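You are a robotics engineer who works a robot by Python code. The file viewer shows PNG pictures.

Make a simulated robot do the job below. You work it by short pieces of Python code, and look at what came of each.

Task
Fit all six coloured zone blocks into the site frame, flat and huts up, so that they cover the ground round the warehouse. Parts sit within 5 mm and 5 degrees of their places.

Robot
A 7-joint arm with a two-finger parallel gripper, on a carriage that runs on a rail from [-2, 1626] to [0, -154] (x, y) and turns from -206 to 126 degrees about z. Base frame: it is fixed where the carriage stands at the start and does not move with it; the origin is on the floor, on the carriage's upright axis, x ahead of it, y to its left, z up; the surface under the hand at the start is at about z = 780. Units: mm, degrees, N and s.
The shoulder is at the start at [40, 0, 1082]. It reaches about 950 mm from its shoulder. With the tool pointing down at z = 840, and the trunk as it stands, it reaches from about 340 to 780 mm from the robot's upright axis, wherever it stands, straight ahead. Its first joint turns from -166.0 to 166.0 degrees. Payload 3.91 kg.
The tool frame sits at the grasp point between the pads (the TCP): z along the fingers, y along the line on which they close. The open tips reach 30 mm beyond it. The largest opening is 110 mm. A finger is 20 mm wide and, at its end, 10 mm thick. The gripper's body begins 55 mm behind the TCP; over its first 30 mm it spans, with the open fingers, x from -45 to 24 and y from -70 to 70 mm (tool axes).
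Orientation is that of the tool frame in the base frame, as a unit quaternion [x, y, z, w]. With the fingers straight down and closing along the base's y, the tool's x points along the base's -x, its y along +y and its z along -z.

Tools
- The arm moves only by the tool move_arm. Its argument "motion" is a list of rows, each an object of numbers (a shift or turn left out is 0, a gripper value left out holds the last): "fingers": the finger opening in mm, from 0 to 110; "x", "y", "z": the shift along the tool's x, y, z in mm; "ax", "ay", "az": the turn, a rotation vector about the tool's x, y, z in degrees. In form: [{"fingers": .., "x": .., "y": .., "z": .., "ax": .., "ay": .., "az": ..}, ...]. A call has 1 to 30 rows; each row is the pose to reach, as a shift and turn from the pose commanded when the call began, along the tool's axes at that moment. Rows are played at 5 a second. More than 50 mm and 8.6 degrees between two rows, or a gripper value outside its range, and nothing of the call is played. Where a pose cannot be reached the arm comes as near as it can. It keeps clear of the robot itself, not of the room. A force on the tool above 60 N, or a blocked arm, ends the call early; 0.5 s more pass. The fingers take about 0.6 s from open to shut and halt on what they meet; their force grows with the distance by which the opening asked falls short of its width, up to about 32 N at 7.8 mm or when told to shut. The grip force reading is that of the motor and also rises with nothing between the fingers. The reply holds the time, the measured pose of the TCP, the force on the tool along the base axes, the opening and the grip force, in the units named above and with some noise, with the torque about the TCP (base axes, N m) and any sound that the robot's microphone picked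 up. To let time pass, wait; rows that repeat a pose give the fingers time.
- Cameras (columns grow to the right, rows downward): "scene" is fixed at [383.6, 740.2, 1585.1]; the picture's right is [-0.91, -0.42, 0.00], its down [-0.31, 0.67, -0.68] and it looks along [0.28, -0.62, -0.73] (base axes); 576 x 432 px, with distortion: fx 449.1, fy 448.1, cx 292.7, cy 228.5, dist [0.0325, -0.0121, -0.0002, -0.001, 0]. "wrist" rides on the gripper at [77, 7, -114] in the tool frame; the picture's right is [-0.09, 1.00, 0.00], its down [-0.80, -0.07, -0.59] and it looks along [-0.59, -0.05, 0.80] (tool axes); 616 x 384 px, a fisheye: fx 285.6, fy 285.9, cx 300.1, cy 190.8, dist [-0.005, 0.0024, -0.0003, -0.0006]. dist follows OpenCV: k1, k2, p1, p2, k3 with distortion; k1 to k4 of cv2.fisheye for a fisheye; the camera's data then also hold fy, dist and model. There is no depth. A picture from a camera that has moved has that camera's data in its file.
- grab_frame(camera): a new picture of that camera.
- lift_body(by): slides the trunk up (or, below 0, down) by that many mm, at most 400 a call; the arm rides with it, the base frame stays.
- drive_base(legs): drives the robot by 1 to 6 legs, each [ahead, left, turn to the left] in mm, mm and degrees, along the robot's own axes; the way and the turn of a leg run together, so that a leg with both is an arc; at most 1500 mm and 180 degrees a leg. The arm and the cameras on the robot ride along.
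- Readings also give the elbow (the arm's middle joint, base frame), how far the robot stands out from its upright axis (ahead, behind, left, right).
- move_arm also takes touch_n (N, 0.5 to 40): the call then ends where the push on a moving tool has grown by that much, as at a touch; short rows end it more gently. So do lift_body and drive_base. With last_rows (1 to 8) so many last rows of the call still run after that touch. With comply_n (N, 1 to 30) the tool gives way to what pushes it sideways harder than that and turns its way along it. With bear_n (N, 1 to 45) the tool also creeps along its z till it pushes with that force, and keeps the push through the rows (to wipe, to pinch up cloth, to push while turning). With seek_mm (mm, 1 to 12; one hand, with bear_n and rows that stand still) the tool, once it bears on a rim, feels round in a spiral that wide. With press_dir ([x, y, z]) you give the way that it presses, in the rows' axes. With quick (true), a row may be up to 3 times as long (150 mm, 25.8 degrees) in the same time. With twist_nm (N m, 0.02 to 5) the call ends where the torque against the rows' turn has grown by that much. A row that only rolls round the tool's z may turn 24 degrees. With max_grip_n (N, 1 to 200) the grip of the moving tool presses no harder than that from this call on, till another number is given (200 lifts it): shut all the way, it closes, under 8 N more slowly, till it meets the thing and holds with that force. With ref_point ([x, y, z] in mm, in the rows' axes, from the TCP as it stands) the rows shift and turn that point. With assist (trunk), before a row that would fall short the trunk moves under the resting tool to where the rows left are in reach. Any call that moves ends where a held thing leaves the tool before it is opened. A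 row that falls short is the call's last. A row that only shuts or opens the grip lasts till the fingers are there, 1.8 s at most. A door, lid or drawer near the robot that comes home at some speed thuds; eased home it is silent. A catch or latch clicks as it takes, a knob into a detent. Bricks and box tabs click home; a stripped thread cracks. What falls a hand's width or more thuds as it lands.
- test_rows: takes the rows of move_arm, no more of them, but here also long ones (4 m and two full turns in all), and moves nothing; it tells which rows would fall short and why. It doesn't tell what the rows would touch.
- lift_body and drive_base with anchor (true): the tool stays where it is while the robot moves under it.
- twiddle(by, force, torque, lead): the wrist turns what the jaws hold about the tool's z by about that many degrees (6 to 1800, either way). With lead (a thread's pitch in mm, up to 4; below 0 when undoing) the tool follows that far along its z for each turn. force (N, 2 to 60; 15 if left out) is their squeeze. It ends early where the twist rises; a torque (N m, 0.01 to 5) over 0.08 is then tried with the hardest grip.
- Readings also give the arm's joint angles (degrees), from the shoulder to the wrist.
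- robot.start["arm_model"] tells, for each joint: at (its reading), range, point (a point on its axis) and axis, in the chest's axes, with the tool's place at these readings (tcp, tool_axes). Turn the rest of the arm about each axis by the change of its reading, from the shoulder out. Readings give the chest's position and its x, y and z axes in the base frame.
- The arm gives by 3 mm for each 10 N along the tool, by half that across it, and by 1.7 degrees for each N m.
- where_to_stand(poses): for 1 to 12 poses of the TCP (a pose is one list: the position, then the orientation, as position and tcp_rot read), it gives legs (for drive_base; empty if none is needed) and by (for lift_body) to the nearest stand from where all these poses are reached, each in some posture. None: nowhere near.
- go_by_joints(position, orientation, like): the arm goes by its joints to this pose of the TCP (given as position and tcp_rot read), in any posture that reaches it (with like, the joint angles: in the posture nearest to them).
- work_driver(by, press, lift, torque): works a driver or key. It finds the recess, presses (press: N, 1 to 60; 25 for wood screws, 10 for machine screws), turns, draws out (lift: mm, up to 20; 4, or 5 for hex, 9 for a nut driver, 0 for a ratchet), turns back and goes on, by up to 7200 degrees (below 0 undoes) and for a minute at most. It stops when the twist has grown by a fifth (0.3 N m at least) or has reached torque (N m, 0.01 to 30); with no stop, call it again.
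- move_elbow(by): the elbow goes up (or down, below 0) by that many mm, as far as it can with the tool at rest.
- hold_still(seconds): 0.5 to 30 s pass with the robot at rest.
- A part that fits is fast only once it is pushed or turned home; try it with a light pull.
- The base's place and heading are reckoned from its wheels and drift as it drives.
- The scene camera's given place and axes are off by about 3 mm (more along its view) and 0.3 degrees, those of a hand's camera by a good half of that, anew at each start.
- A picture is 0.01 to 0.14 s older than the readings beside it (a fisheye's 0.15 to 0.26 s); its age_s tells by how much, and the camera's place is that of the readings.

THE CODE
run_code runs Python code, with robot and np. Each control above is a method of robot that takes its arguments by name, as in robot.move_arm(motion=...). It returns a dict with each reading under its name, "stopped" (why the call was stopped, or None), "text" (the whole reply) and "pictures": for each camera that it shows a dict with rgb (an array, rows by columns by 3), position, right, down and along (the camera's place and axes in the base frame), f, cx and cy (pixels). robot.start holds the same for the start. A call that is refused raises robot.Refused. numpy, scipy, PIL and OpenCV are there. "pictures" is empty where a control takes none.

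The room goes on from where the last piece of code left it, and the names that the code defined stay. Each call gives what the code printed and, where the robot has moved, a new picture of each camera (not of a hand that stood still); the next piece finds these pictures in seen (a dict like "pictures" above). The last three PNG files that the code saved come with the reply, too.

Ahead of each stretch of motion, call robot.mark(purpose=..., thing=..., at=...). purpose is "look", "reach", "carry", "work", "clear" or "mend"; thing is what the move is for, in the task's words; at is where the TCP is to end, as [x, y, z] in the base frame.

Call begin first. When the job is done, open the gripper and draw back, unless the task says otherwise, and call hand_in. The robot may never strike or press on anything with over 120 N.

Request:
begin()

```text
The code runs in /workdir/runs/start0.
time_s: 0.0
position: [503.0, -294.7, 1059.9]
tcp_rot: [0.0, 1.0, 0.0, 0.0]
contact_force: [0.4, -0.5, 0.6]
wrist_torque: [0.01, 0.0, -0.02]
grip_width: 110.1
grasp_force: 0.0
joint angles: [28.1, 28.2, -6.1, 89.6, 3.3, 62.3, -35.0]
elbow: [225.4, -106.0, 1398.0]
trunk travel left (down, up): [-527.0, 63.0]
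robot x, y, heading: [0.6, -0.4, -0.2]
stands out: [559.0, 209.0, 1836.0, 365.0]
chest position: [0.2, 0.8, 1082.3]
chest axes: [[1.0, 0.0, 0.0], [0.0, 1.0, 0.0], [0.0, 0.0, 1.0]]
at 0 s; pictures: scene, wrist
```

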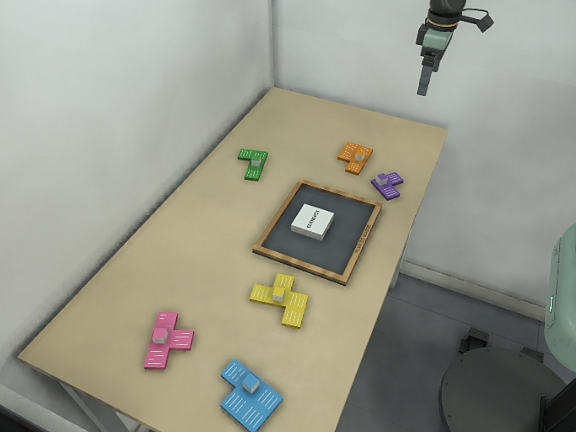

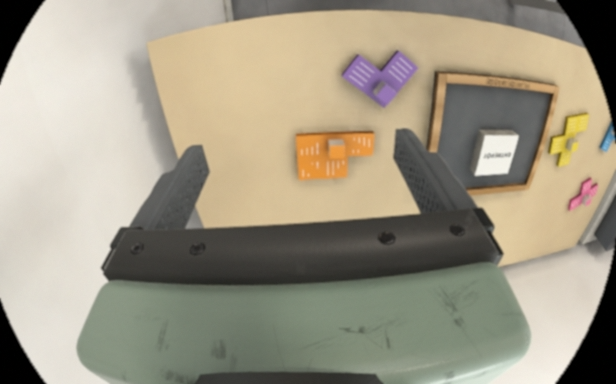

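```python
import numpy as np, cv2, json
from PIL import Image
s=robot.start
for k,v in s.items():
    if k not in('pictures',): print(k, v)
for c,p in s['pictures'].items():
    print(c,{k:(v if k!='rgb' else v.shape) for k,v in p.items()})
im=s['pictures']['scene']['rgb']
Image.fromarray(im[120:432,120:420]).resize((1200,1248),Image.BICUBIC).save('a.png')
im=s['pictures']['wrist']['rgb']
Image.fromarray(im[30:230,280:616]).resize((336*4,800),Image.BICUBIC).save('b.png')
```

```text
stopped None
text time_s: 0.0
position: [503.0, -294.7, 1059.9]
tcp_rot: [0.0, 1.0, 0.0, 0.0]
contact_force: [0.4, -0.5, 0.6]
wrist_torque: [0.01, 0.0, -0.02]
grip_width: 110.1
grasp_force: 0.0
joint angles: [28.1, 28.2, -6.1, 89.6, 3.3, 62.3, -35.0]
elbow: [225.4, -106.0, 1398.0]
trunk travel left (down, up): [-527.0, 63.0]
robot x, y, heading: [0.6, -0.4, -0.2]
stands out: [559.0, 209.0, 1836.0, 365.0]
chest position: [0.2, 0.8, 1082.3]
chest axes: [[1.0, 0.0, 0.0], [0.0, 1.0, 0.0], [0.0, 0.0, 1.0]]
time_s 0.0
position [503.0, -294.7, 1059.9]
tcp_rot [0.0, 1.0, 0.0, 0.0]
contact_force [0.4, -0.5, 0.6]
wrist_torque [0.01, 0.0, -0.02]
grip_width 110.1
grasp_force 0.0
joint angles [28.1, 28.2, -6.1, 89.6, 3.3, 62.3, -35.0]
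elbow [225.4, -106.0, 1398.0]
trunk travel left (down, up) [-527.0, 63.0]
robot x, y, heading [0.6, -0.4, -0.2]
stands out [559.0, 209.0, 1836.0, 365.0]
chest position [0.2, 0.8, 1082.3]
chest axes [[1.0, 0.0, 0.0], [0.0, 1.0, 0.0], [0.0, 0.0, 1.0]]
arm_model {'at': [28.12, 28.21, -6.1, 89.63, 3.27, 62.32, -35.03], 'range': [[-164.0, 164.0], [-84.0, 118.0], [-147.0, 147.0], [2.0, 147.0], [-164.0, 164.0], [-115.0, 115.0], [-172.0, 172.0]], 'point': [[40.0, 0.0, -160.0], [40.0, 0.0, 0.0], [87.5, -25.4, 100.5], [225.7, -103.8, 317.1], [324.9, -170.7, 297.0], [502.5, -295.1, 183.4], [502.5, -295.0, 113.4]], 'axis': [[0.0, 0.0, -1.0], [0.4714, 0.8819, 0.0], [0.4169, -0.2228, 0.8812], [0.5512, 0.8328, -0.0502], [0.7254, -0.5081, -0.4642], [0.5738, 0.819, 0.0003], [0.0004, 0.0001, -1.0]], 'slides': [False, False, False, False, False, False, False], 'tcp': [502.6, -295.0, -21.6], 'tool_axes': [[-1.0, -0.0003, -0.0004], [-0.0003, 1.0, 0.0001], [0.0004, 0.0001, -1.0]]}
scene {'position': array([ 383.6,  740.2, 1585.1]), 'right': array([-0.9092, -0.4163,  0.    ]), 'down': array([-0.3053,  0.6669, -0.6798]), 'along': array([ 0.283 , -0.6181, -0.7334]), 'f': 449.1, 'cx': 292.7, 'cy': 228.5, 'fy': 448.1, 'dist': array([ 0.0325, -0.0121, -0.0002, -0.001 ,  0.    ]), 'model': 'radial', 'age_s': 0.031, 'rgb': (432, 576, 3)}
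wrist {'position': array([ 424.7, -287.2, 1176.1]), 'right': array([ 0.0883,  0.996 , -0.0014]), 'down': array([ 0.8005, -0.0702,  0.5951]), 'along': array([ 0.5927, -0.0537, -0.8037]), 'f': 285.6, 'cx': 300.1, 'cy': 190.8, 'fy': 285.9, 'dist': array([-0.005 ,  0.0024, -0.0003, -0.0006]), 'model': 'fisheye', 'age_s': 0.194, 'rgb': (384, 616, 3)}
at 0 s; pictures: a.png, b.png
```

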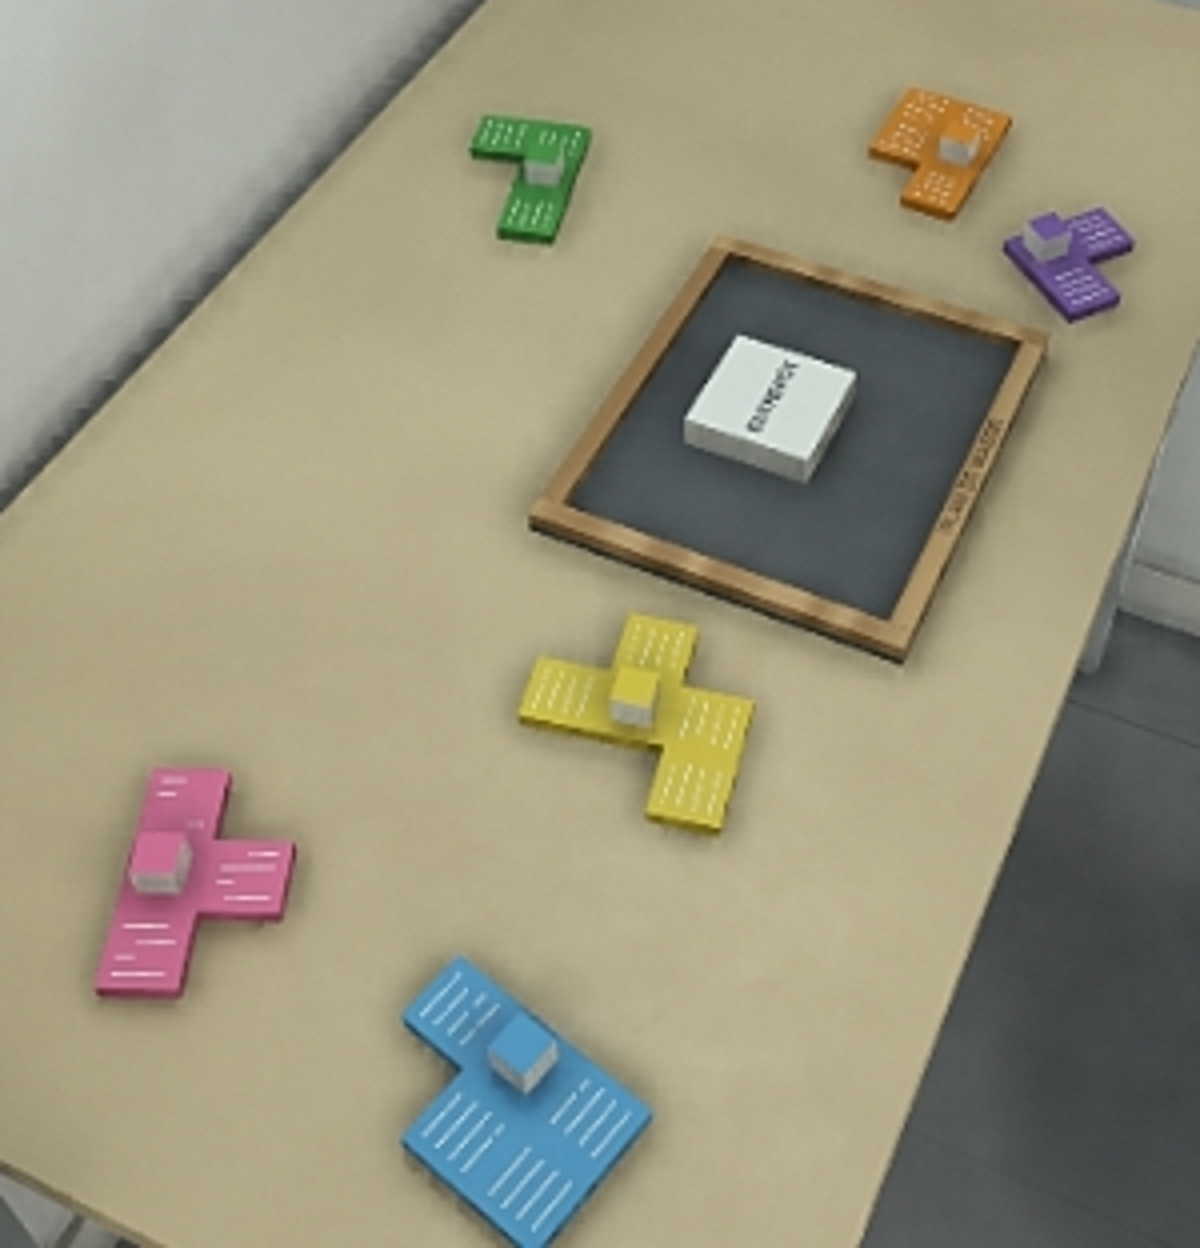

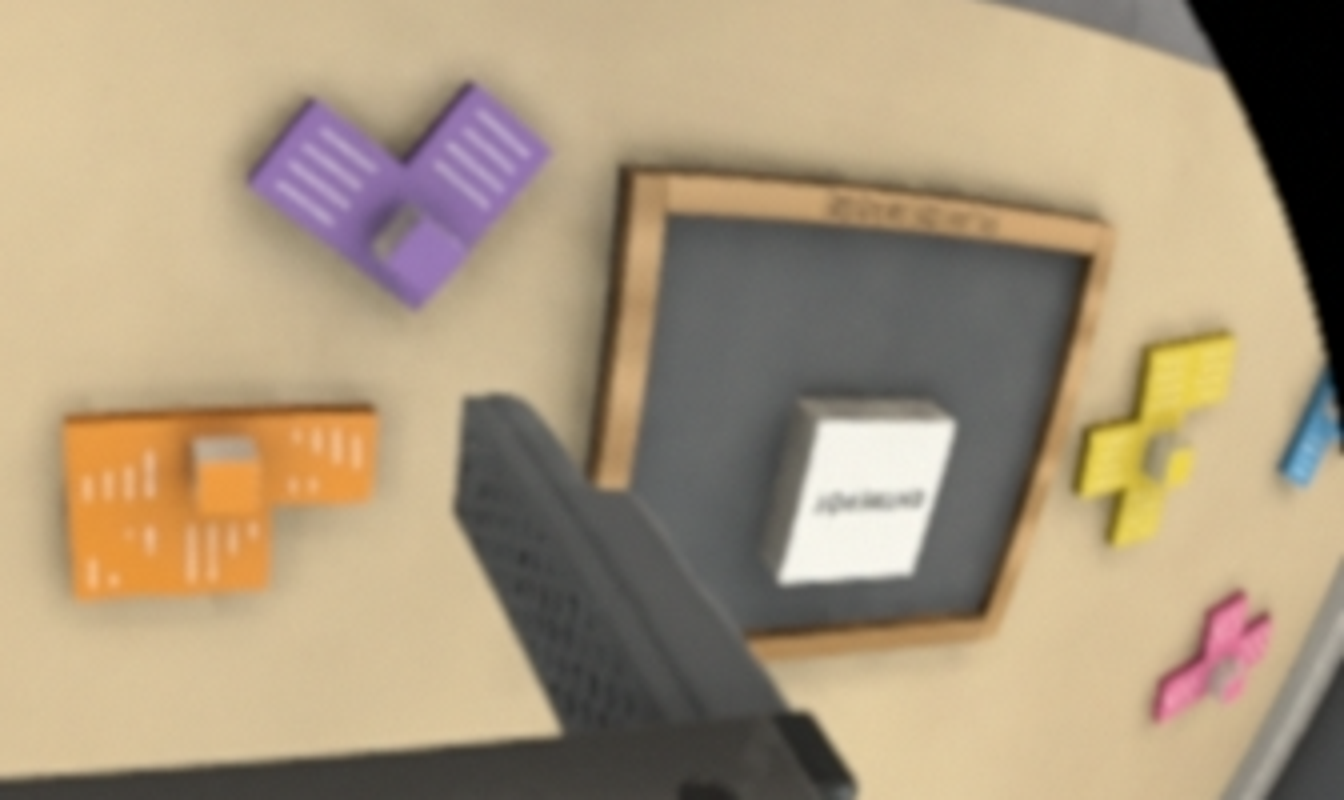

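```python
from scipy.spatial.transform import Rotation as Rot
from scipy import optimize, ndimage
def camR(c):
    R=np.array([c['right'],c['down'],c['along']],float)
    u,_,vt=np.linalg.svd(R); return u@vt
def proj(c,P):
    P=np.asarray(P,float); q=(P-np.asarray(c['position']))@camR(c).T
    d=c['dist']
    if c['model']=='fisheye':
        r=np.hypot(q[...,0],q[...,1])+1e-12; th=np.arctan2(r,q[...,2])
        td=th*(1+d[0]*th**2+d[1]*th**4+d[2]*th**6+d[3]*th**8)
        x=q[...,0]/r*td; y=q[...,1]/r*td
    else:
        a=q[...,0]/q[...,2]; b=q[...,1]/q[...,2]; r2=a*a+b*b
        k=1+d[0]*r2+d[1]*r2**2+d[4]*r2**3
        x=a*k+2*d[2]*a*b+d[3]*(r2+2*a*a); y=b*k+d[2]*(r2+2*b*b)+2*d[3]*a*b
    return np.stack([c['f']*x+c['cx'],c['fy']*y+c['cy']],-1)
def ray(c,uv):
    uv=np.asarray(uv,float).reshape(-1,1,2)
    K=np.array([[c['f'],0,c['cx']],[0,c['fy'],c['cy']],[0,0,1]])
    if c['model']=='fisheye': n=cv2.fisheye.undistortPoints(uv,K,np.array(c['dist'],float))
    else: n=cv2.undistortPoints(uv,K,np.array(c['dist'],float))
    n=n.reshape(-1,2); v=np.c_[n,np.ones(len(n))]@camR(c)
    return v/np.linalg.norm(v,axis=1,keepdims=True)
def back(c,uv,z):
    v=ray(c,uv); p=np.asarray(c['position'],float)
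    return p+v*((z-p[2])/v[:,2])[:,None]
def ortho(c,x0,x1,y0,y1,z,s=2,grid=50,img=None):
    # picture: up = +x, right = -y
    xs=x1-np.arange(int((x1-x0)*s))/s; ys=y1-np.arange(int((y1-y0)*s))/s
    X,Y=np.meshgrid(xs,ys,indexing='ij')
    uv=proj(c,np.stack([X,Y,np.full_like(X,z)],-1)).astype(np.float32)
    o=cv2.remap(np.clip(c['rgb'] if img is None else img,0,255).astype(np.uint8),uv[...,0],uv[...,1],cv2.INTER_CUBIC)
    if grid:
        for x in np.arange(np.ceil(x0/grid)*grid,x1,grid):
            r=int(round((x1-x)*s)); cv2.line(o,(0,r),(12,r),(255,0,0),1); cv2.putText(o,str(int(x)),(14,r+4),0,0.4,(255,0,0),1)
            for y in np.arange(np.ceil(y0/grid)*grid,y1,grid):
                cv2.drawMarker(o,(int(round((y1-y)*s)),r),(255,0,0),cv2.MARKER_CROSS,5,1)
        for y in np.arange(np.ceil(y0/grid)*grid,y1,grid):
            q=int(round((y1-y)*s)); cv2.line(o,(q,0),(q,12),(255,0,0),1); cv2.putText(o,str(int(y)),(q-12,24),0,0.4,(255,0,0),1)
    return o
def grab(cam,n=6):
    ps=[robot.grab_frame(camera=cam) for i in range(n)]
    pp=[p['pictures'][cam] for p in ps]
    c=dict(pp[-1]); c['rgb']=np.mean([p['rgb'].astype(np.float32) for p in pp],0)
    for k in('position','right','down','along'): c[k]=np.mean([p[k] for p in pp],0)
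    c['reads']=[{k:v for k,v in p.items() if k!='pictures'} for p in ps]
    c['spread']=np.std([p['position'] for p in pp],0)
    return c
def save(a,n): Image.fromarray(np.clip(a,0,255).astype(np.uint8)).save(n)
S0=grab('scene',8); W0=grab('wrist',8)
print(W0['reads'][-1], W0['spread'],W0['position'])
save(ortho(S0,250,900,-400,620,790,s=1.5),'a.png')
save(ortho(W0,250,900,-400,620,790,s=1.5),'b.png')
```

```text
{'stopped': None, 'text': 'taken', 'taken': ''} [5.68434189e-14 0.00000000e+00 2.27373675e-13] [ 424.7 -287.2 1176.1]
at 0 s; pictures: a.png, b.png
```

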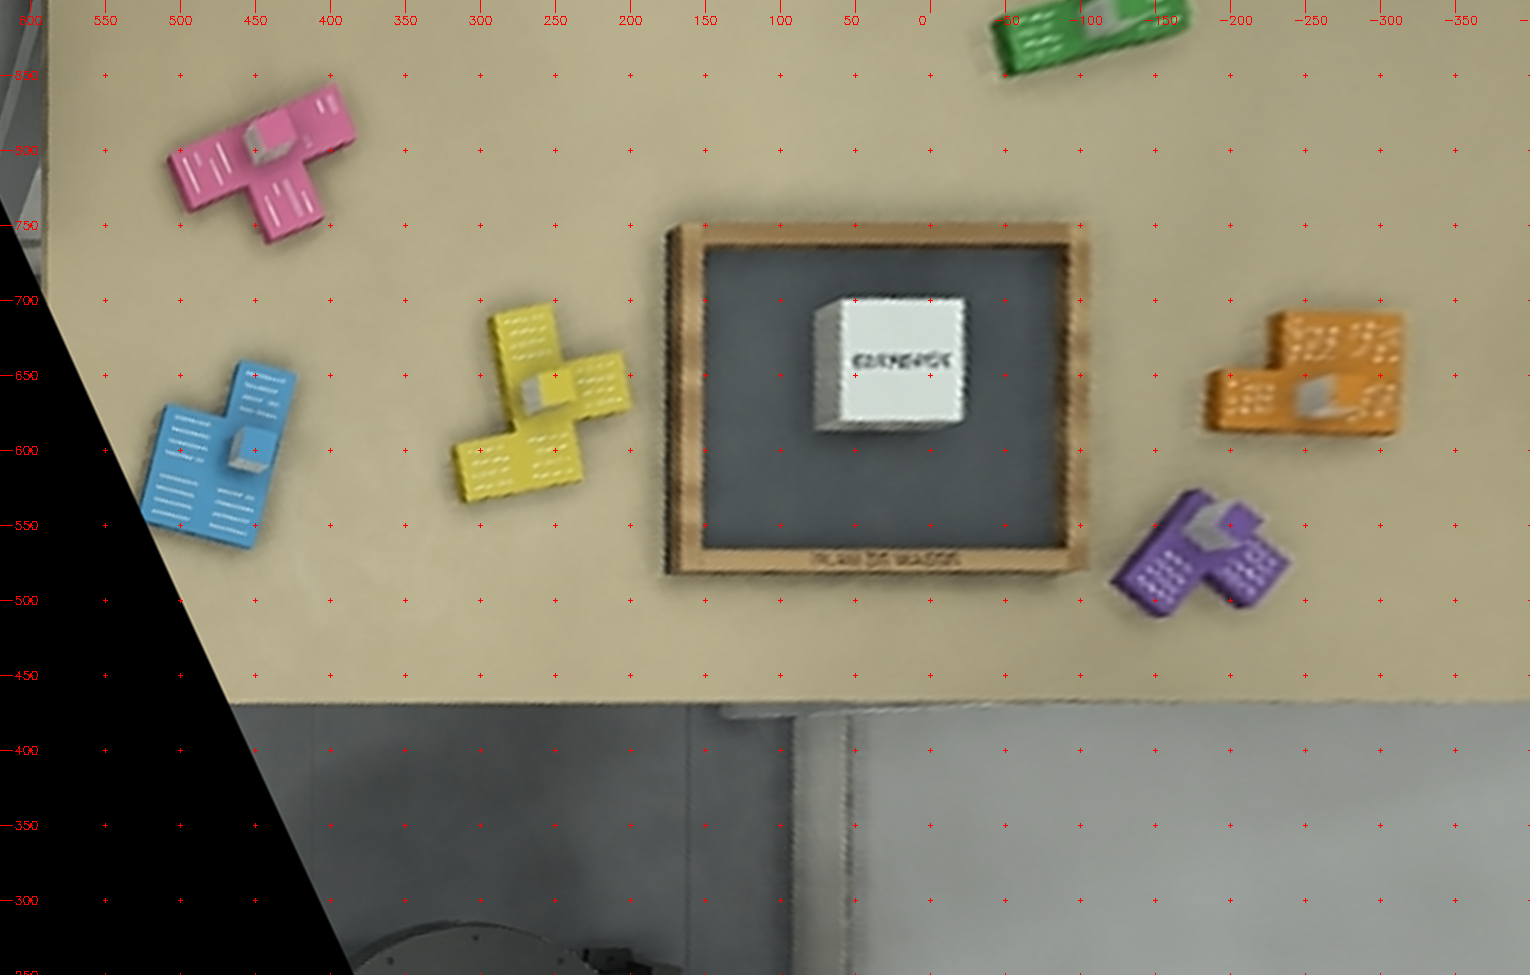

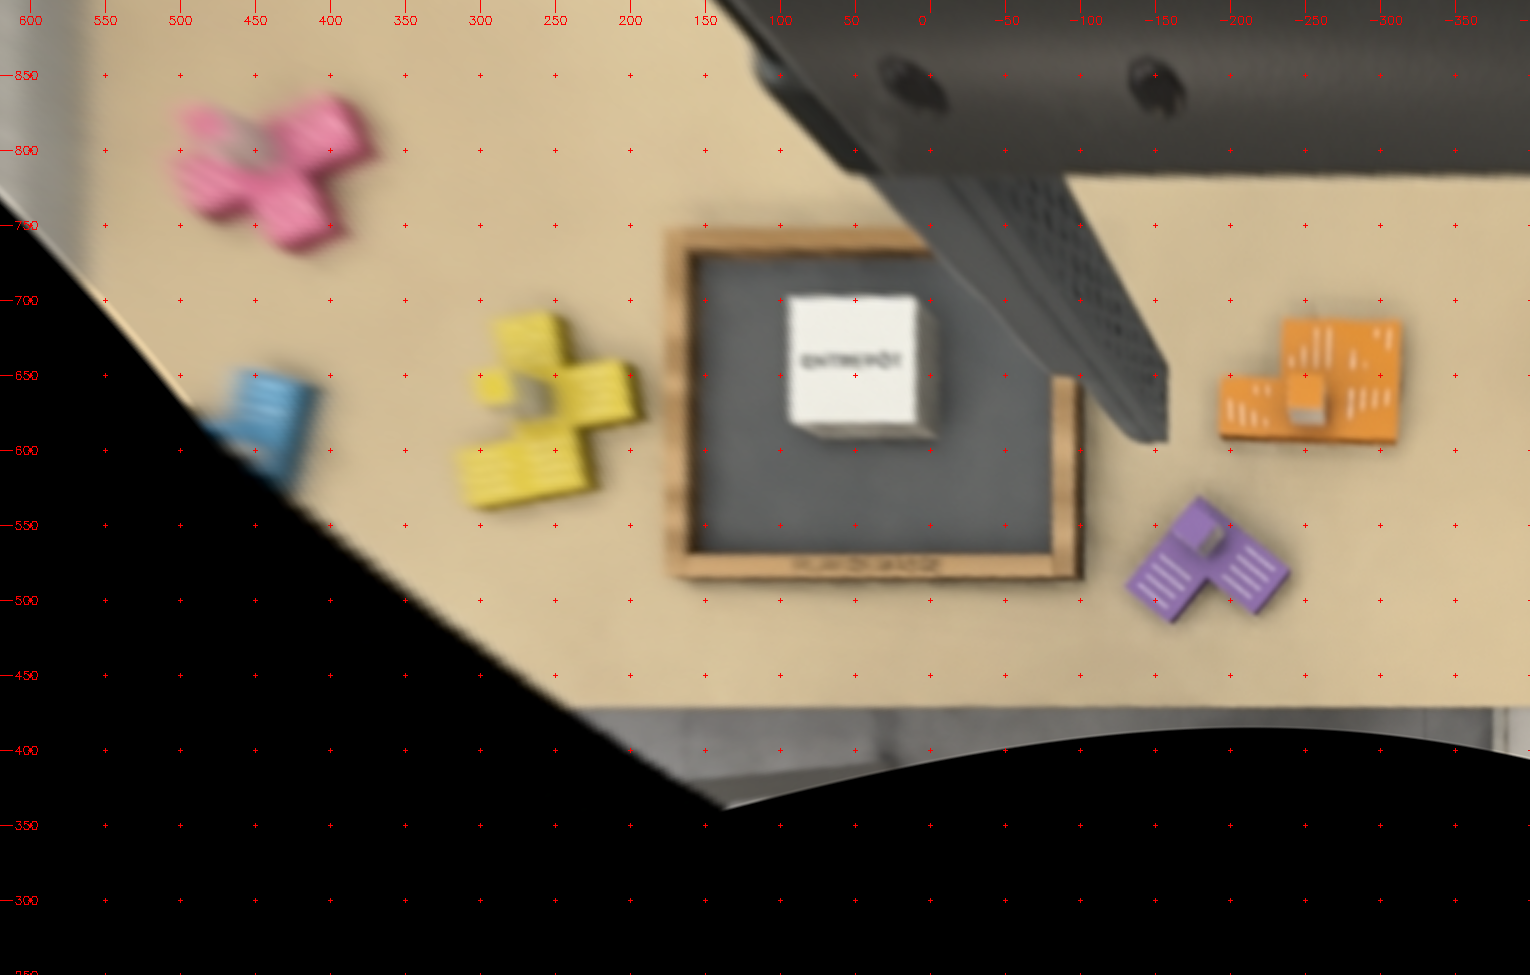

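```python
save(ortho(S0,480,1000,-350,200,790,s=2.4),'a.png')
save(ortho(S0,500,880,170,560,790,s=3),'b.png')
# cells as (i along +x, j along +y)
shapes={'orange':[(0,0),(0,1),(0,-1),(1,0),(1,-1)],
'blue':[(0,0),(1,0),(-1,0),(0,1),(-1,1)],
'yellow':[(0,0),(1,0),(0,-1),(-1,0),(-1,1)],
'pink':[(0,0),(0,1),(0,-1),(-1,0)],
'purple':[(0,0),(-1,0),(0,-1)],
'green':[(0,0),(0,1),(0,-1),(1,-1)]}
free={(i,j) for i in range(5) for j in range(6)}-{(2,2),(2,3),(3,2),(3,3)}
def rotc(c,k):
    for _ in range(k%4): c=[(-b,a) for a,b in c]
    return c
sols=[]
def solve(free,left,acc):
    if not left: sols.append(dict(acc));return
    t=min(free)
    for n in left:
        for k in range(4):
            c=rotc(shapes[n],k)
            for a in c:
                o=(t[0]-a[0],t[1]-a[1]); cs={(o[0]+p,o[1]+q) for p,q in c}
                if cs<=free: solve(free-cs,[m for m in left if m!=n],acc+[(n,(o,k))])
solve(free,list(shapes),[])
for so in sols:
    g=[['#']*6 for _ in range(5)]
    for n,(o,k) in so.items():
        for p,q in rotc(shapes[n],k):
            ch={'purple':'v'}.get(n,n[0]); g[4-o[0]-p][5-o[1]-q]=ch.upper() if (p,q)==(0,0) else ch
    print(so); print('\n'.join(' '.join(r) for r in g))
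```

```text
{'pink': ((0, 1), 2), 'yellow': ((1, 3), 3), 'green': ((1, 5), 3), 'purple': ((2, 0), 3), 'blue': ((4, 1), 1), 'orange': ((4, 4), 2)}
o O o b B b
o o # # b b
g y # # v V
G y Y y p v
g g y p P p
at 0 s; pictures: a.png, b.png
```

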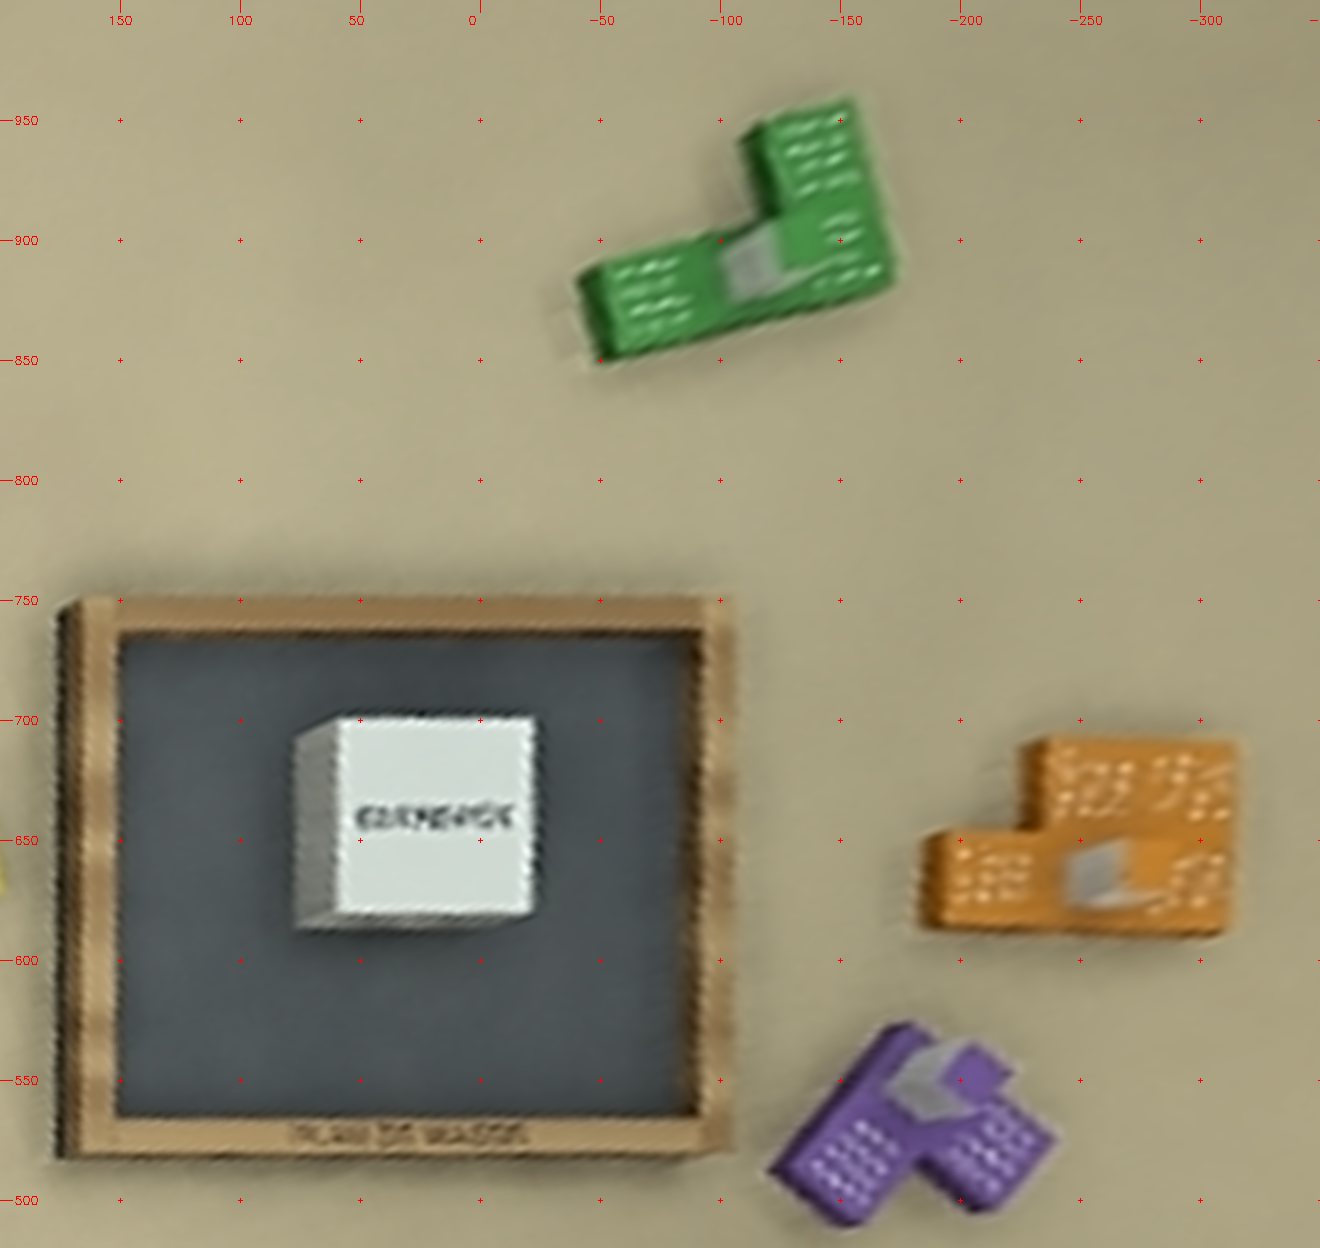

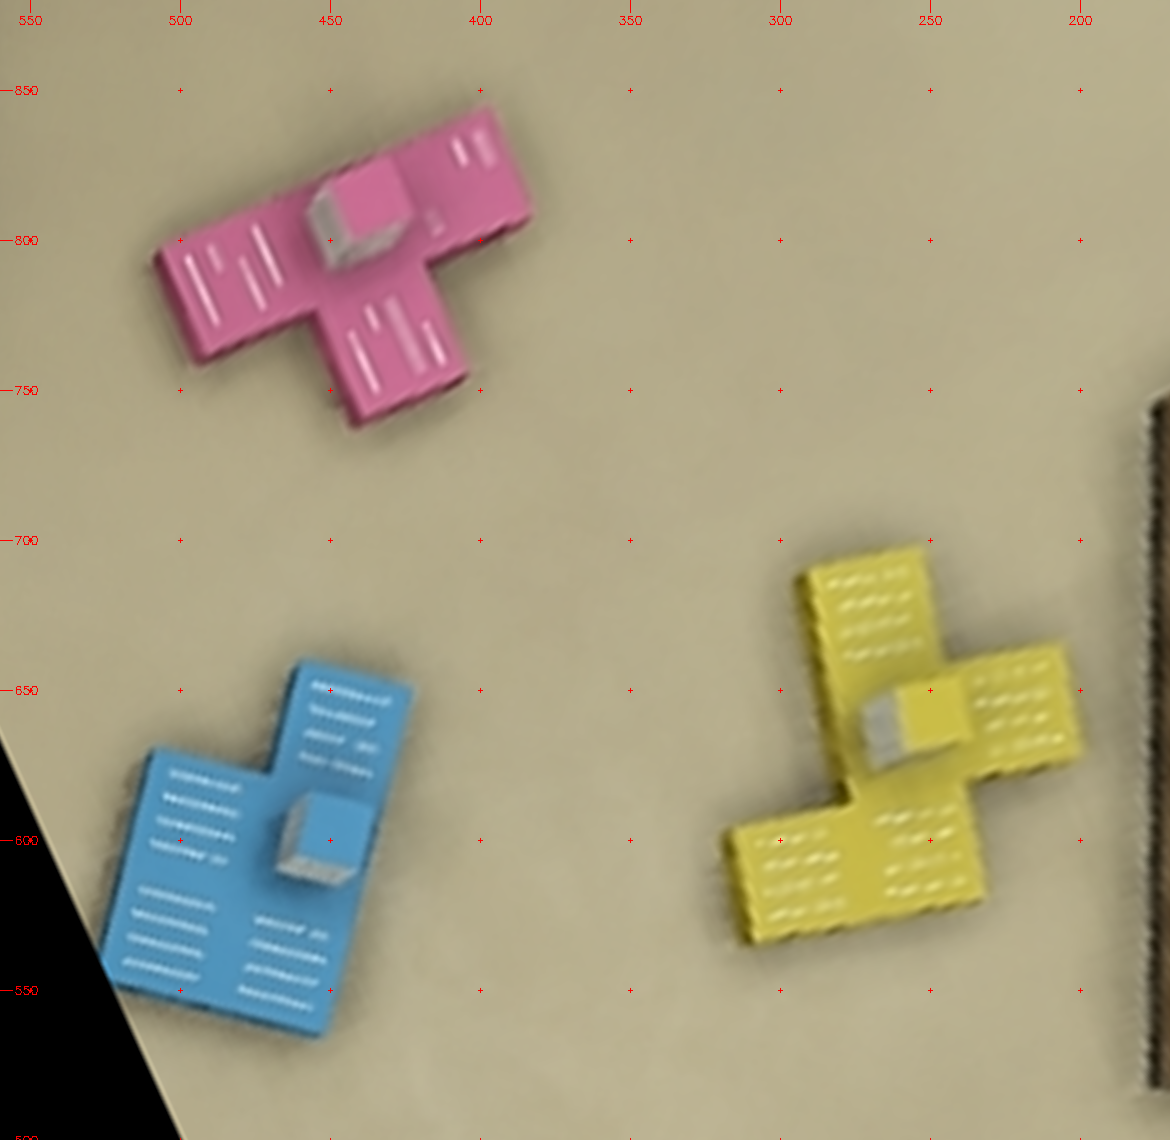

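```python
import time, copy
from matplotlib.path import Path as _P
```

```text
Traceback (most recent call last):
  File "code4", line 3, in <module>
    from matplotlib.path import Path as _P
ModuleNotFoundError: No module named 'matplotlib'
at 0 s; pictures: none, as the robot has not moved
```

```python
import time, copy
def crop(c,u0,u1,v0,v1,k):
    return cv2.resize(np.asarray(c['rgb'],np.float32)[v0:v1,u0:u1],None,fx=k,fy=k,interpolation=cv2.INTER_CUBIC)
save(crop(S0,400,510,0,110,8),'a.png')
save(crop(S0,130,320,260,432,6),'b.png')
save(crop(W0,280,430,40,190,7),'c.png')
import os; print(os.cpu_count())
```

```text
2
at 0 s; pictures: a.png, b.png, c.png
```

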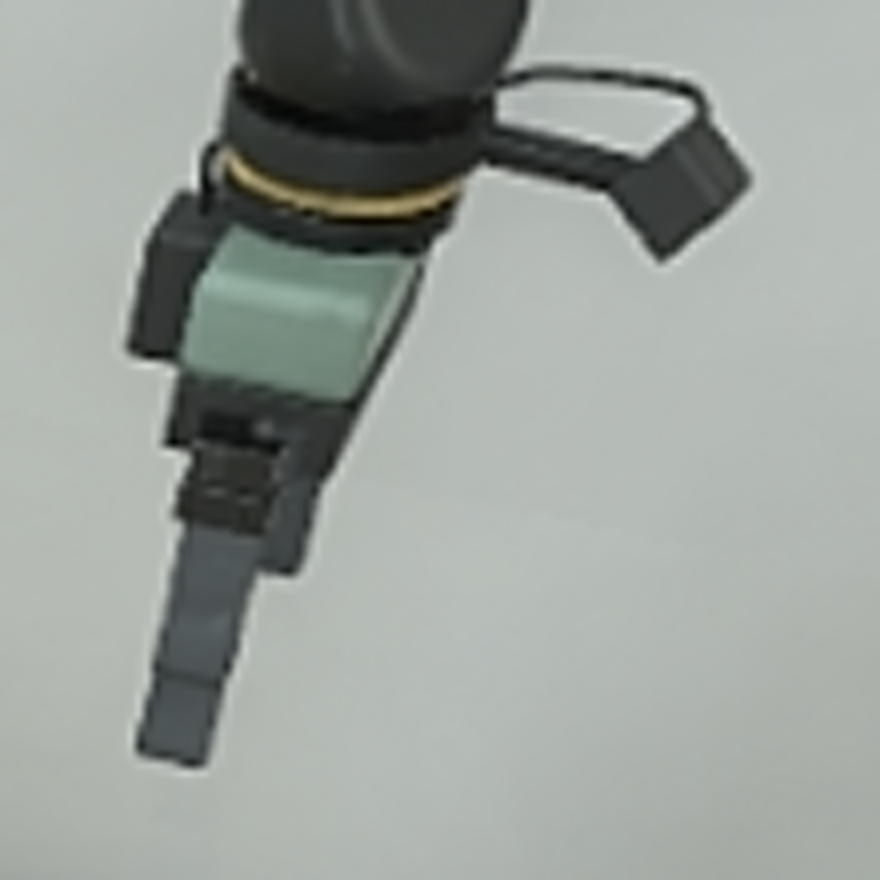

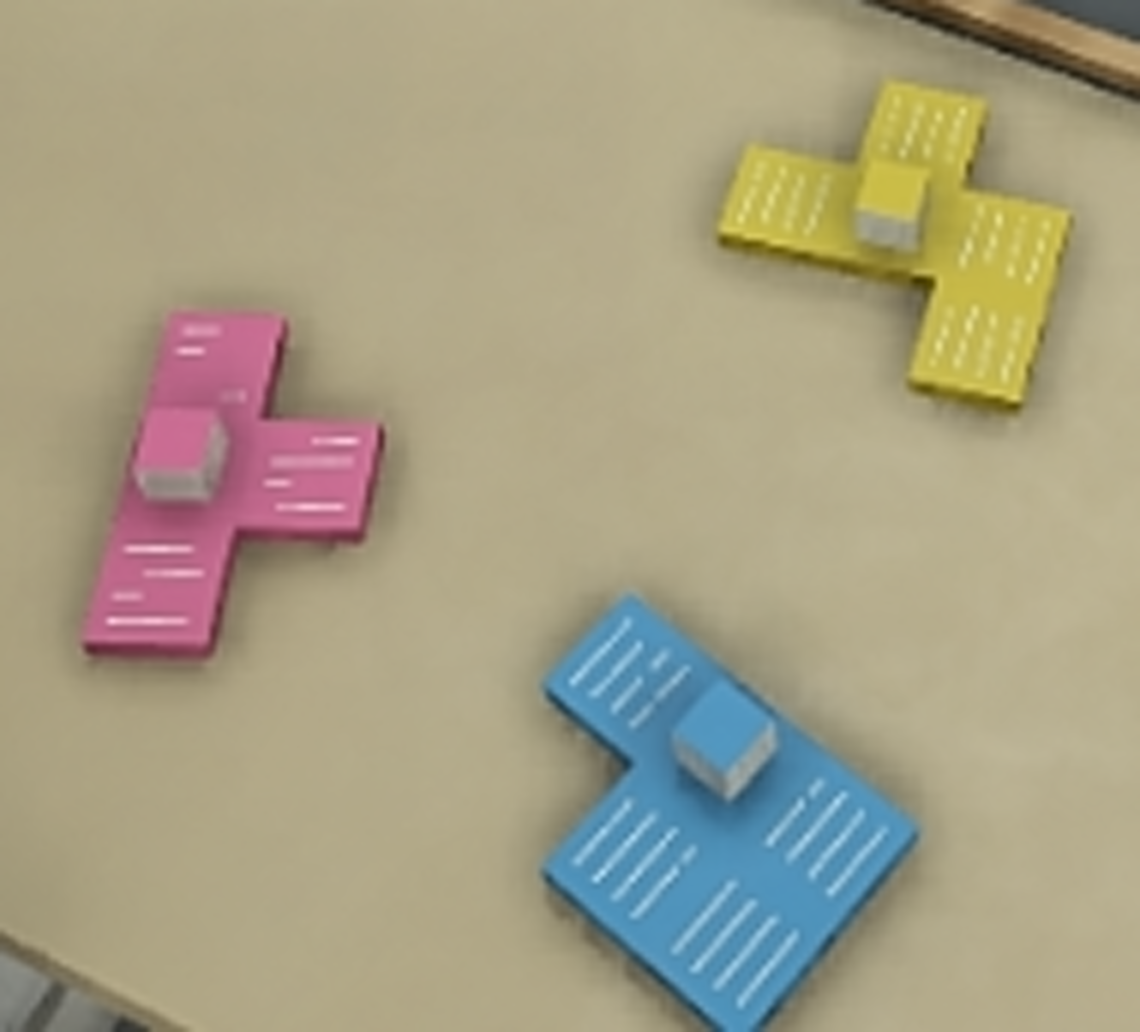

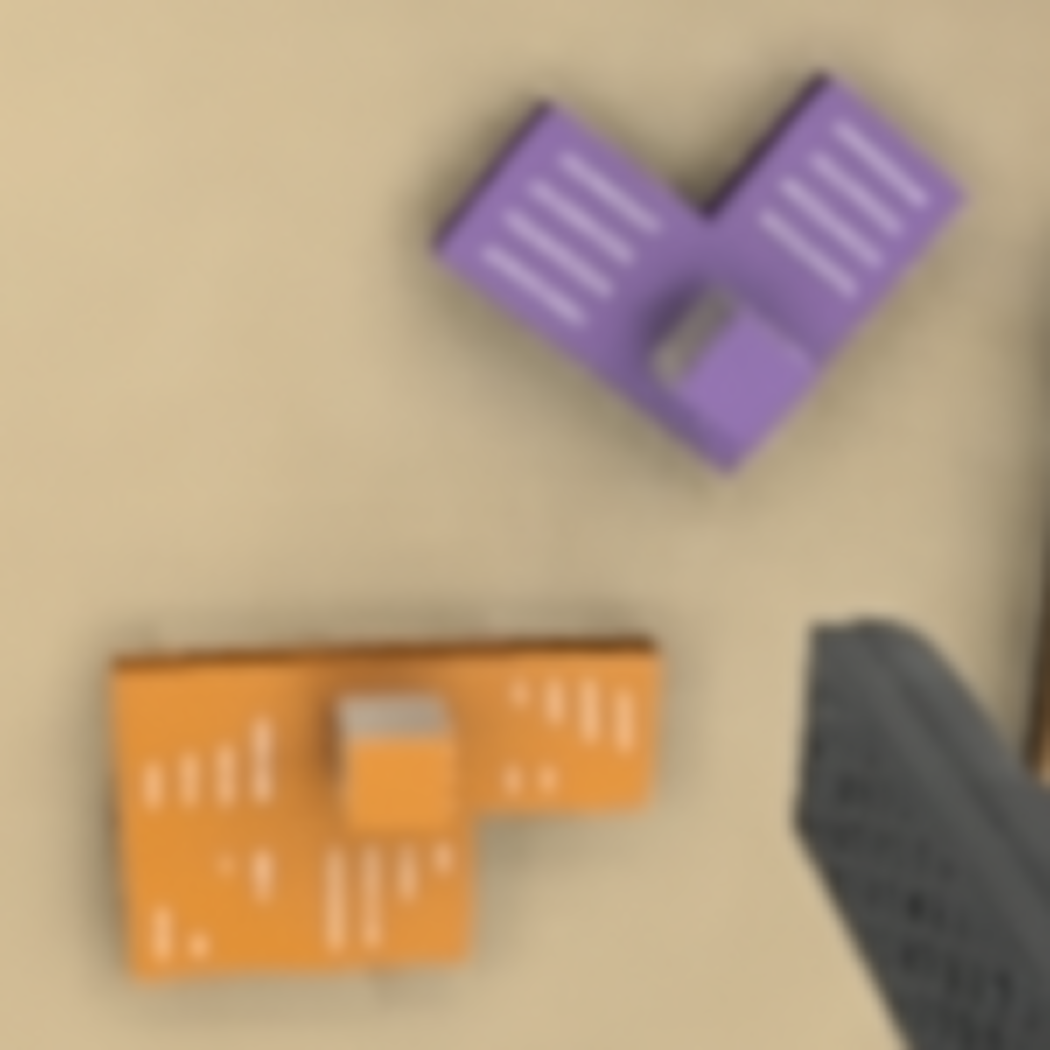

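```python
PV={};PS={}
def par(n,v,s): PV[n]=float(v);PS[n]=(float(v),float(s))
for n,v,s_ in [('zt',780,3),('t',10,3),('w',22,3),('hh',22,5),('p',40,0.5),('c',0.5,1),
  ('fx',632,10),('fy',36,10),('fa',0,3),('fA',202,5),('fB',242,5),('fb',15,3),('zf',4,3),('zr',14,4),
  ('wW',79,4),('wH',32,8),('wdx',0,0.5),('wdy',0,0.5)]: par(n,v,s_)
for i in range(3):
    par(f'sc{i}',0,4 if i==2 else 3);par(f'sc{i+3}',0,.3);par(f'wr{i}',0,2);par(f'wr{i+3}',0,.25)
def outline(cells):
    cs=set(cells);E={}
    for a,b in cs:
        if (a+1,b) not in cs:E[(a+.5,b-.5)]=(a+.5,b+.5)
        if (a,b+1) not in cs:E[(a+.5,b+.5)]=(a-.5,b+.5)
        if (a-1,b) not in cs:E[(a-.5,b+.5)]=(a-.5,b-.5)
        if (a,b-1) not in cs:E[(a-.5,b-.5)]=(a+.5,b-.5)
    v=[min(E)]
    while E[v[-1]]!=v[0]: v.append(E[v[-1]])
    v=np.array(v);d0=v-np.roll(v,1,0);d1=np.roll(v,-1,0)-v
    k=np.abs((d0*d1).sum(1))<.5
    inn=np.c_[-(d0+d1)[:,1],(d0+d1)[:,0]]
    return v[k],inn[k]
OUT={n:outline(c) for n,c in shapes.items()}
def Rz(a): a=np.radians(a);c,s=np.cos(a),np.sin(a);return np.array([[c,-s,0],[s,c,0],[0,0,1]])
def Ry(a): a=np.radians(a);c,s=np.cos(a),np.sin(a);return np.array([[c,0,s],[0,1,0],[-s,0,c]])
def rv(v): return cv2.Rodrigues(np.radians(np.array(v,float)))[0]
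INST={}
def addinst(name,x,y,a,on='table'):
    INST[name]=dict(kind=name.split('@')[0],on=on)
    par(name+'x',x,10);par(name+'y',y,10);par(name+'a',a,10)
for n,x,y,a in [('orange',628,-252,-1),('purple',541,-182,-40),('green',886,-112,14),('yellow',633,261,11),('pink',800,444,24),('blue',595,453,-14)]: addinst(n+'@0',x,y,a)
def pose(o,V,view=None):
    if o=='frame': return np.array([V['fx'],V['fy'],V['zt']]),Rz(V['fa'])
    I=INST[o]
    if I['on']=='hand':   # pose as it was at the grasp (+ corrections), carried with the tool
        p=np.array([V[o+'x'],V[o+'y'],V['zt']+V[o+'z']]);R=rv([V[o+'rx'],V[o+'ry'],0])@Rz(V[o+'a'])
        M=view['R']@I['R'].T
        return view['p']+M@(p-I['p']),M@R
    return np.array([V[o+'x'],V[o+'y'],V['zt']+(V['zf'] if I['on']=='frame' else 0)]),Rz(V[o+'a'])
SQ=np.array([[-.5,-.5],[.5,-.5],[.5,.5],[-.5,.5]])
def ring(v,z): a=np.c_[v,np.full(len(v),z)];return np.stack([a,np.roll(a,-1,0)],1)
def vert(v,z0,z1): return np.stack([np.c_[v,np.full(len(v),z0)],np.c_[v,np.full(len(v),z1)]],1)
def ledges(o,V):
    if o=='frame':
        i=SQ*[V['fA'],V['fB']];ou=SQ*[V['fA']+2*V['fb'],V['fB']+2*V['fb']];w=SQ*V['wW']+[V['p']/2+V['wdx'],V['wdy']]
        return np.concatenate([ring(i,V['zr']),ring(i,V['zf']),ring(ou,V['zr']),ring(ou,0),ring(w,V['wH']),ring(w,V['zf']),vert(w,V['zf'],V['wH'])])
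    v,inn=OUT[INST[o]['kind']];v=v*V['p']+inn*V['c'];h=SQ*V['w']
    return np.concatenate([ring(v,V['t']),ring(v,0),ring(h,V['t']+V['hh']),ring(h,V['t']),vert(h,V['t'],V['t']+V['hh'])])
def edges(o,V,view): p,R=pose(o,V,view);return ledges(o,V)@R.T+p
def boxes(o,V,view):
    p,R=pose(o,V,view);B=[]
    if o=='frame':
        a,b,f=V['fA']/2,V['fB']/2,V['fb'];w=V['wW']/2;cx=V['p']/2+V['wdx'];cy=V['wdy']
        B=[([-a-f,-b-f,0],[a+f,b+f,V['zf']]),([-a-f,-b-f,0],[-a,b+f,V['zr']]),([a,-b-f,0],[a+f,b+f,V['zr']]),([-a-f,-b-f,0],[a+f,-b,V['zr']]),([-a-f,b,0],[a+f,b+f,V['zr']]),([cx-w,cy-w,0],[cx+w,cy+w,V['wH']])]
    else:
        cs=shapes[INST[o]['kind']];h=V['p']/2-V['c']
        for a in cs:
            for b in cs:
                if (b[0]-a[0],b[1]-a[1]) in((1,0),(0,1)): B.append(([a[0]*V['p']-h,a[1]*V['p']-h,0],[b[0]*V['p']+h,b[1]*V['p']+h,V['t']]))
        w=V['w']/2;B.append(([-w,-w,0],[w,w,V['t']+V['hh']]))
    return [(p,R,np.array(l,float)+.05,np.array(h,float)-.05) for l,h in B]
def gripboxes(view):
    g=view['g']/2;m=2.0 if view['kind']=='wrist' else 7
    B=[([-10-m,g-m,-60],[10+m,g+12+m,30+m]),([-10-m,-g-12-m,-60],[10+m,-g+m,30+m]),([-12-m,g-m,-60],[12+m,g+20+m,0]),([-12-m,-g-20-m,-60],[12+m,-g+m,0]),([-45-m,-72-m,-100],[17+m,72+m,-55+m])]
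    if view['kind']=='scene': B+=[([-60,-75,-300],[60,75,-60]),([0,-25,-170],[120,35,-95])]
    return [(view['p'],view['R'],np.array(l,float),np.array(h,float)) for l,h in B]
def hidden(C,P,BX):
    hid=np.zeros(len(P),bool)
    for p,R,l,h in BX:
        c=(C-p)@R;d=(P-p)@R-c;d[np.abs(d)<1e-9]=1e-9
        t0=(l-c)/d;t1=(h-c)/d;tn=np.minimum(t0,t1).max(1);tf=np.maximum(t0,t1).min(1)
        hid|=(tn<tf)&(tn<1)&(tf>0)
    return hid
def vcam(view,V,own=True):
    c=view['cam'];k='sc' if view['kind']=='scene' else 'wr'
    d=np.array([V[f'{k}{i}'] for i in range(6)])
    R=view['R0'];pos=c['position']+d[:3]@R;R=rv(d[3:])@R
    if k=='wr' and own:
        e=np.array([V[f"{view['id']}_{i}"] for i in range(6)]);M=rv(e[3:])
        pos=view['p']+M@(pos-view['p'])+e[:3];R=R@M.T
    o={q:c[q] for q in('f','fy','cx','cy','dist','model','rgb')};o.update(position=pos,right=R[0],down=R[1],along=R[2]);return o
VIEWS={}
def addview(id,c,kind,rd,objs,sp=0.4,sr=0.08):
    VIEWS[id]=dict(id=id,cam=c,kind=kind,R0=camR(c),p=np.array(rd['position'],float),R=Rot.from_quat(rd['tcp_rot']).as_matrix(),g=rd['grip_width'],objs=list(objs),meas={},skip=[])
    if kind=='wrist':
        for i in range(6): par(f'{id}_{i}',0,sp if i<3 else sr)
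    return VIEWS[id]
def held(o): return o!='frame' and INST[o]['on']=='hand'
def samples(view,V,step=2.5):
    BX=gripboxes(view)+sum([boxes(o,V,view) for o in view['objs']],[]);out=[]
    for o in view['objs']:
        c=vcam(view,V,not held(o));H,W=c['rgb'].shape[:2]
        E=edges(o,V,view);uv=proj(c,E);L=np.linalg.norm(uv[:,0]-uv[:,1],axis=1)
        ei=[];t=[]
        for i,l in enumerate(L):
            n=int(min(max(l/step,2),200));ei+=[i]*n;t+=list((np.arange(n)+.5)/n)
        ei=np.array(ei);t=np.array(t);D=E[ei,1]-E[ei,0];P=E[ei,0]+t[:,None]*D
        u=proj(c,P);tg=proj(c,P+D*1e-3)-u;tg/=np.linalg.norm(tg,axis=1,keepdims=True)+1e-12
        ok=~hidden(c['position'],P,BX)&(u[:,0]>4)&(u[:,0]<W-5)&(u[:,1]>4)&(u[:,1]<H-5)
        if view['kind']=='wrist': ok&=(np.hypot(u[:,0]-c['cx'],u[:,1]-c['cy'])<305)&~((u[:,1]>250)&(u[:,0]>70)&(u[:,0]<540))
        end=np.minimum(t,1-t)*L[ei]
        out.append((o,ei[ok],t[ok],u[ok],np.c_[-tg[:,1],tg[:,0]][ok],end[ok]))
    return out
from scipy.spatial import cKDTree
def measure(view,V,rng=3,sep=3.2,thr=7):
    S=samples(view,V,1.5);img=np.asarray(view['cam']['rgb'],np.float32)
    allu=np.concatenate([s[3] for s in S]);ids=np.concatenate([s[1]+1000*k for k,s in enumerate(S)]);view['meas']={}
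    if len(allu)==0: return
    tr=cKDTree(allu)
    for k,(o,ei,t,u,n,end) in enumerate(S):
        if len(u)==0 or o in view['skip']: continue
        dd,ii=tr.query(u,k=min(16,len(allu)));near=np.where(ids[ii]!=(ei+1000*k)[:,None],dd,99).min(1)
        s_=np.arange(-rng-1,rng+1.01,.25);q=(u[:,None]+s_[None,:,None]*n[:,None]).astype(np.float32)
        tg=np.c_[n[:,1],-n[:,0]].astype(np.float32)
        pr=np.mean([cv2.remap(img,q[...,0]+a*tg[:,:1],q[...,1]+a*tg[:,1:],cv2.INTER_CUBIC) for a in(-.7,0,.7)],0)
        g=np.linalg.norm(ndimage.gaussian_filter1d(pr,2.2,axis=1,order=1,mode='nearest'),axis=2)*4
        lim=np.minimum(rng,np.maximum(near*.5,1.5));gm=np.where(np.abs(s_)[None]<=lim[:,None],g,0);j=gm.argmax(1).clip(1,len(s_)-2);r=np.arange(len(u))
        a,b,c_=g[r,j-1],g[r,j],g[r,j+1];ok=(b>=a)&(b>=c_)&(b>thr)&(near>sep)&(end>2)
        off=s_[j]+.25*.5*(a-c_)/(a-2*b+c_-1e-9)
        if ok.sum()<3: continue
        cnt=np.bincount(ei[ok],minlength=ei.max()+1)[ei[ok]]
        wt=1/np.sqrt(0.3**2+cnt*0.12**2)*np.minimum(1,b[ok]/15)
        if view['kind']=='scene': wt*=.7
        view['meas'][o]=(ei[ok],t[ok],(u+off[:,None]*n)[ok],n[ok],wt)
def resid(view,o,V,c=None):
    ei,t,u,n,wt=view['meas'][o];E=edges(o,V,view)
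    return ((proj(c or vcam(view,V,not held(o)),E[ei,0]+t[:,None]*(E[ei,1]-E[ei,0]))-u)*n).sum(1)
class Track(dict):
    def __getitem__(s,k): s.used.add(k);return dict.__getitem__(s,k)
SIG={}
def fit(ids=None,free=None,it=3,k=0.5):
    vs=[VIEWS[i] for i in(ids or VIEWS)];names=[n for n in PV if free is None or free(n)];ix={n:i for i,n in enumerate(names)}
    for _ in range(it):
        H=np.diag([1/PS[n][1]**2 for n in names]);b=np.array([(PV[n]-PS[n][0])/PS[n][1]**2 for n in names])
        for v in vs:
            for o in v['meas']:
                T=Track(PV);T.used=set();r=resid(v,o,T);us=[n for n in T.used if n in ix]
                if not us: continue
                J=[]
                for n in us:
                    x=PV[n];PV[n]=x+1e-3;J.append((resid(v,o,PV)-r)/1e-3);PV[n]=x
                J=np.array(J);w=v['meas'][o][4]**2/(1+(r/k)**2);I=[ix[n] for n in us]
                H[np.ix_(I,I)]+=(J*w)@J.T;b[I]+=(J*w)@r
        d=np.linalg.solve(H,-b)
        for n in names: PV[n]+=d[ix[n]]
    SIG.update(zip(names,np.sqrt(np.diag(np.linalg.inv(H)))))
def show(id,fn,box=None,k=3,pts=True):
    v=VIEWS[id];H,W=v['cam']['rgb'].shape[:2];u0,u1,v0,v1=box or(0,W,0,H)
    im=np.ascontiguousarray(np.clip(crop(v['cam'],u0,u1,v0,v1,k),0,255).astype(np.uint8))
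    f=lambda u:(int(round((u[0]-u0+.5)*k-.5)),int(round((u[1]-v0+.5)*k-.5)))
    for s_ in samples(v,PV,2.):
        for u in s_[3]: cv2.circle(im,f(u),1 if k>3 else 0,(255,0,0),-1)
    if pts:
        for m in v['meas'].values():
            for u in m[2]: cv2.circle(im,f(u),0,(0,255,255),-1)
    save(im,fn)
def rep(f=lambda n:'_' not in n): print('  '.join(f'{n}={PV[n]:.2f}±{SIG.get(n,0):.2f}' for n in PV if f(n)))
def rms(ids=None):
    for i in ids or VIEWS: print(i,{o:(len(VIEWS[i]['meas'][o][0]),round(float(1.48*np.median(np.abs(resid(VIEWS[i],o,PV)))),2)) for o in VIEWS[i]['meas']})
CUR={n:n+'@0' for n in shapes}
def objs(): return ['frame']+list(CUR.values())
addview('S0',S0,'scene',robot.start,objs());addview('W0',W0,'wrist',robot.start,objs())
t0=time.time()
for rng,k in[(4,3),(3,2),(3,1),(2,.5),(2,.5)]:
    for v in VIEWS.values(): measure(v,PV,rng)
    fit(k=k,it=2)
rep();rms();print(time.time()-t0)
show('S0','a.png',(130,420,130,432),4);show('W0','b.png',(280,616,30,230),4)
```

```text
zt=779.91±2.00  t=8.90±0.60  w=21.74±0.24  hh=19.94±0.37  p=40.19±0.20  c=0.55±0.19  fx=630.34±1.88  fy=36.09±1.70  fa=-0.01±0.19  fA=201.03±0.80  fB=240.67±0.92  fb=14.52±0.30  zf=7.37±0.69  zr=14.71±0.54  wW=80.19±0.38  wH=27.27±0.58  wdx=-0.04±0.29  wdy=0.12±0.25  sc0=0.18±2.51  sc3=0.18±0.11  wr0=-0.00±1.81  wr3=0.03±0.13  sc1=-1.03±2.41  sc4=-0.14±0.13  wr1=0.00±1.73  wr4=0.04±0.14  sc2=-0.24±3.30  sc5=0.07±0.16  wr2=0.40±1.69  wr5=-0.02±0.14  orange@0x=629.20±2.01  orange@0y=-252.36±1.88  orange@0a=-1.92±0.29  purple@0x=544.21±1.83  purple@0y=-181.36±1.72  purple@0a=-38.89±0.34  green@0x=882.30±2.58  green@0y=-110.49±2.49  green@0a=14.50±1.05  yellow@0x=632.56±2.03  yellow@0y=261.68±1.92  yellow@0a=10.76±0.35  pink@0x=800.06±2.58  pink@0y=445.09±2.41  pink@0a=23.00±0.56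  blue@0x=589.14±2.18  blue@0y=457.54±2.24  blue@0a=-14.43±0.51
S0 {'frame': (390, 0.17), 'orange@0': (24, 0.15), 'blue@0': (51, 0.16), 'yellow@0': (46, 0.06), 'pink@0': (47, 0.24), 'purple@0': (11, 0.15), 'green@0': (25, 0.12)}
W0 {'frame': (382, 0.1), 'orange@0': (102, 0.14), 'yellow@0': (23, 0.13), 'pink@0': (6, 0.1), 'purple@0': (84, 0.14)}
1.1164758205413818
at 0 s; pictures: a.png, b.png
```

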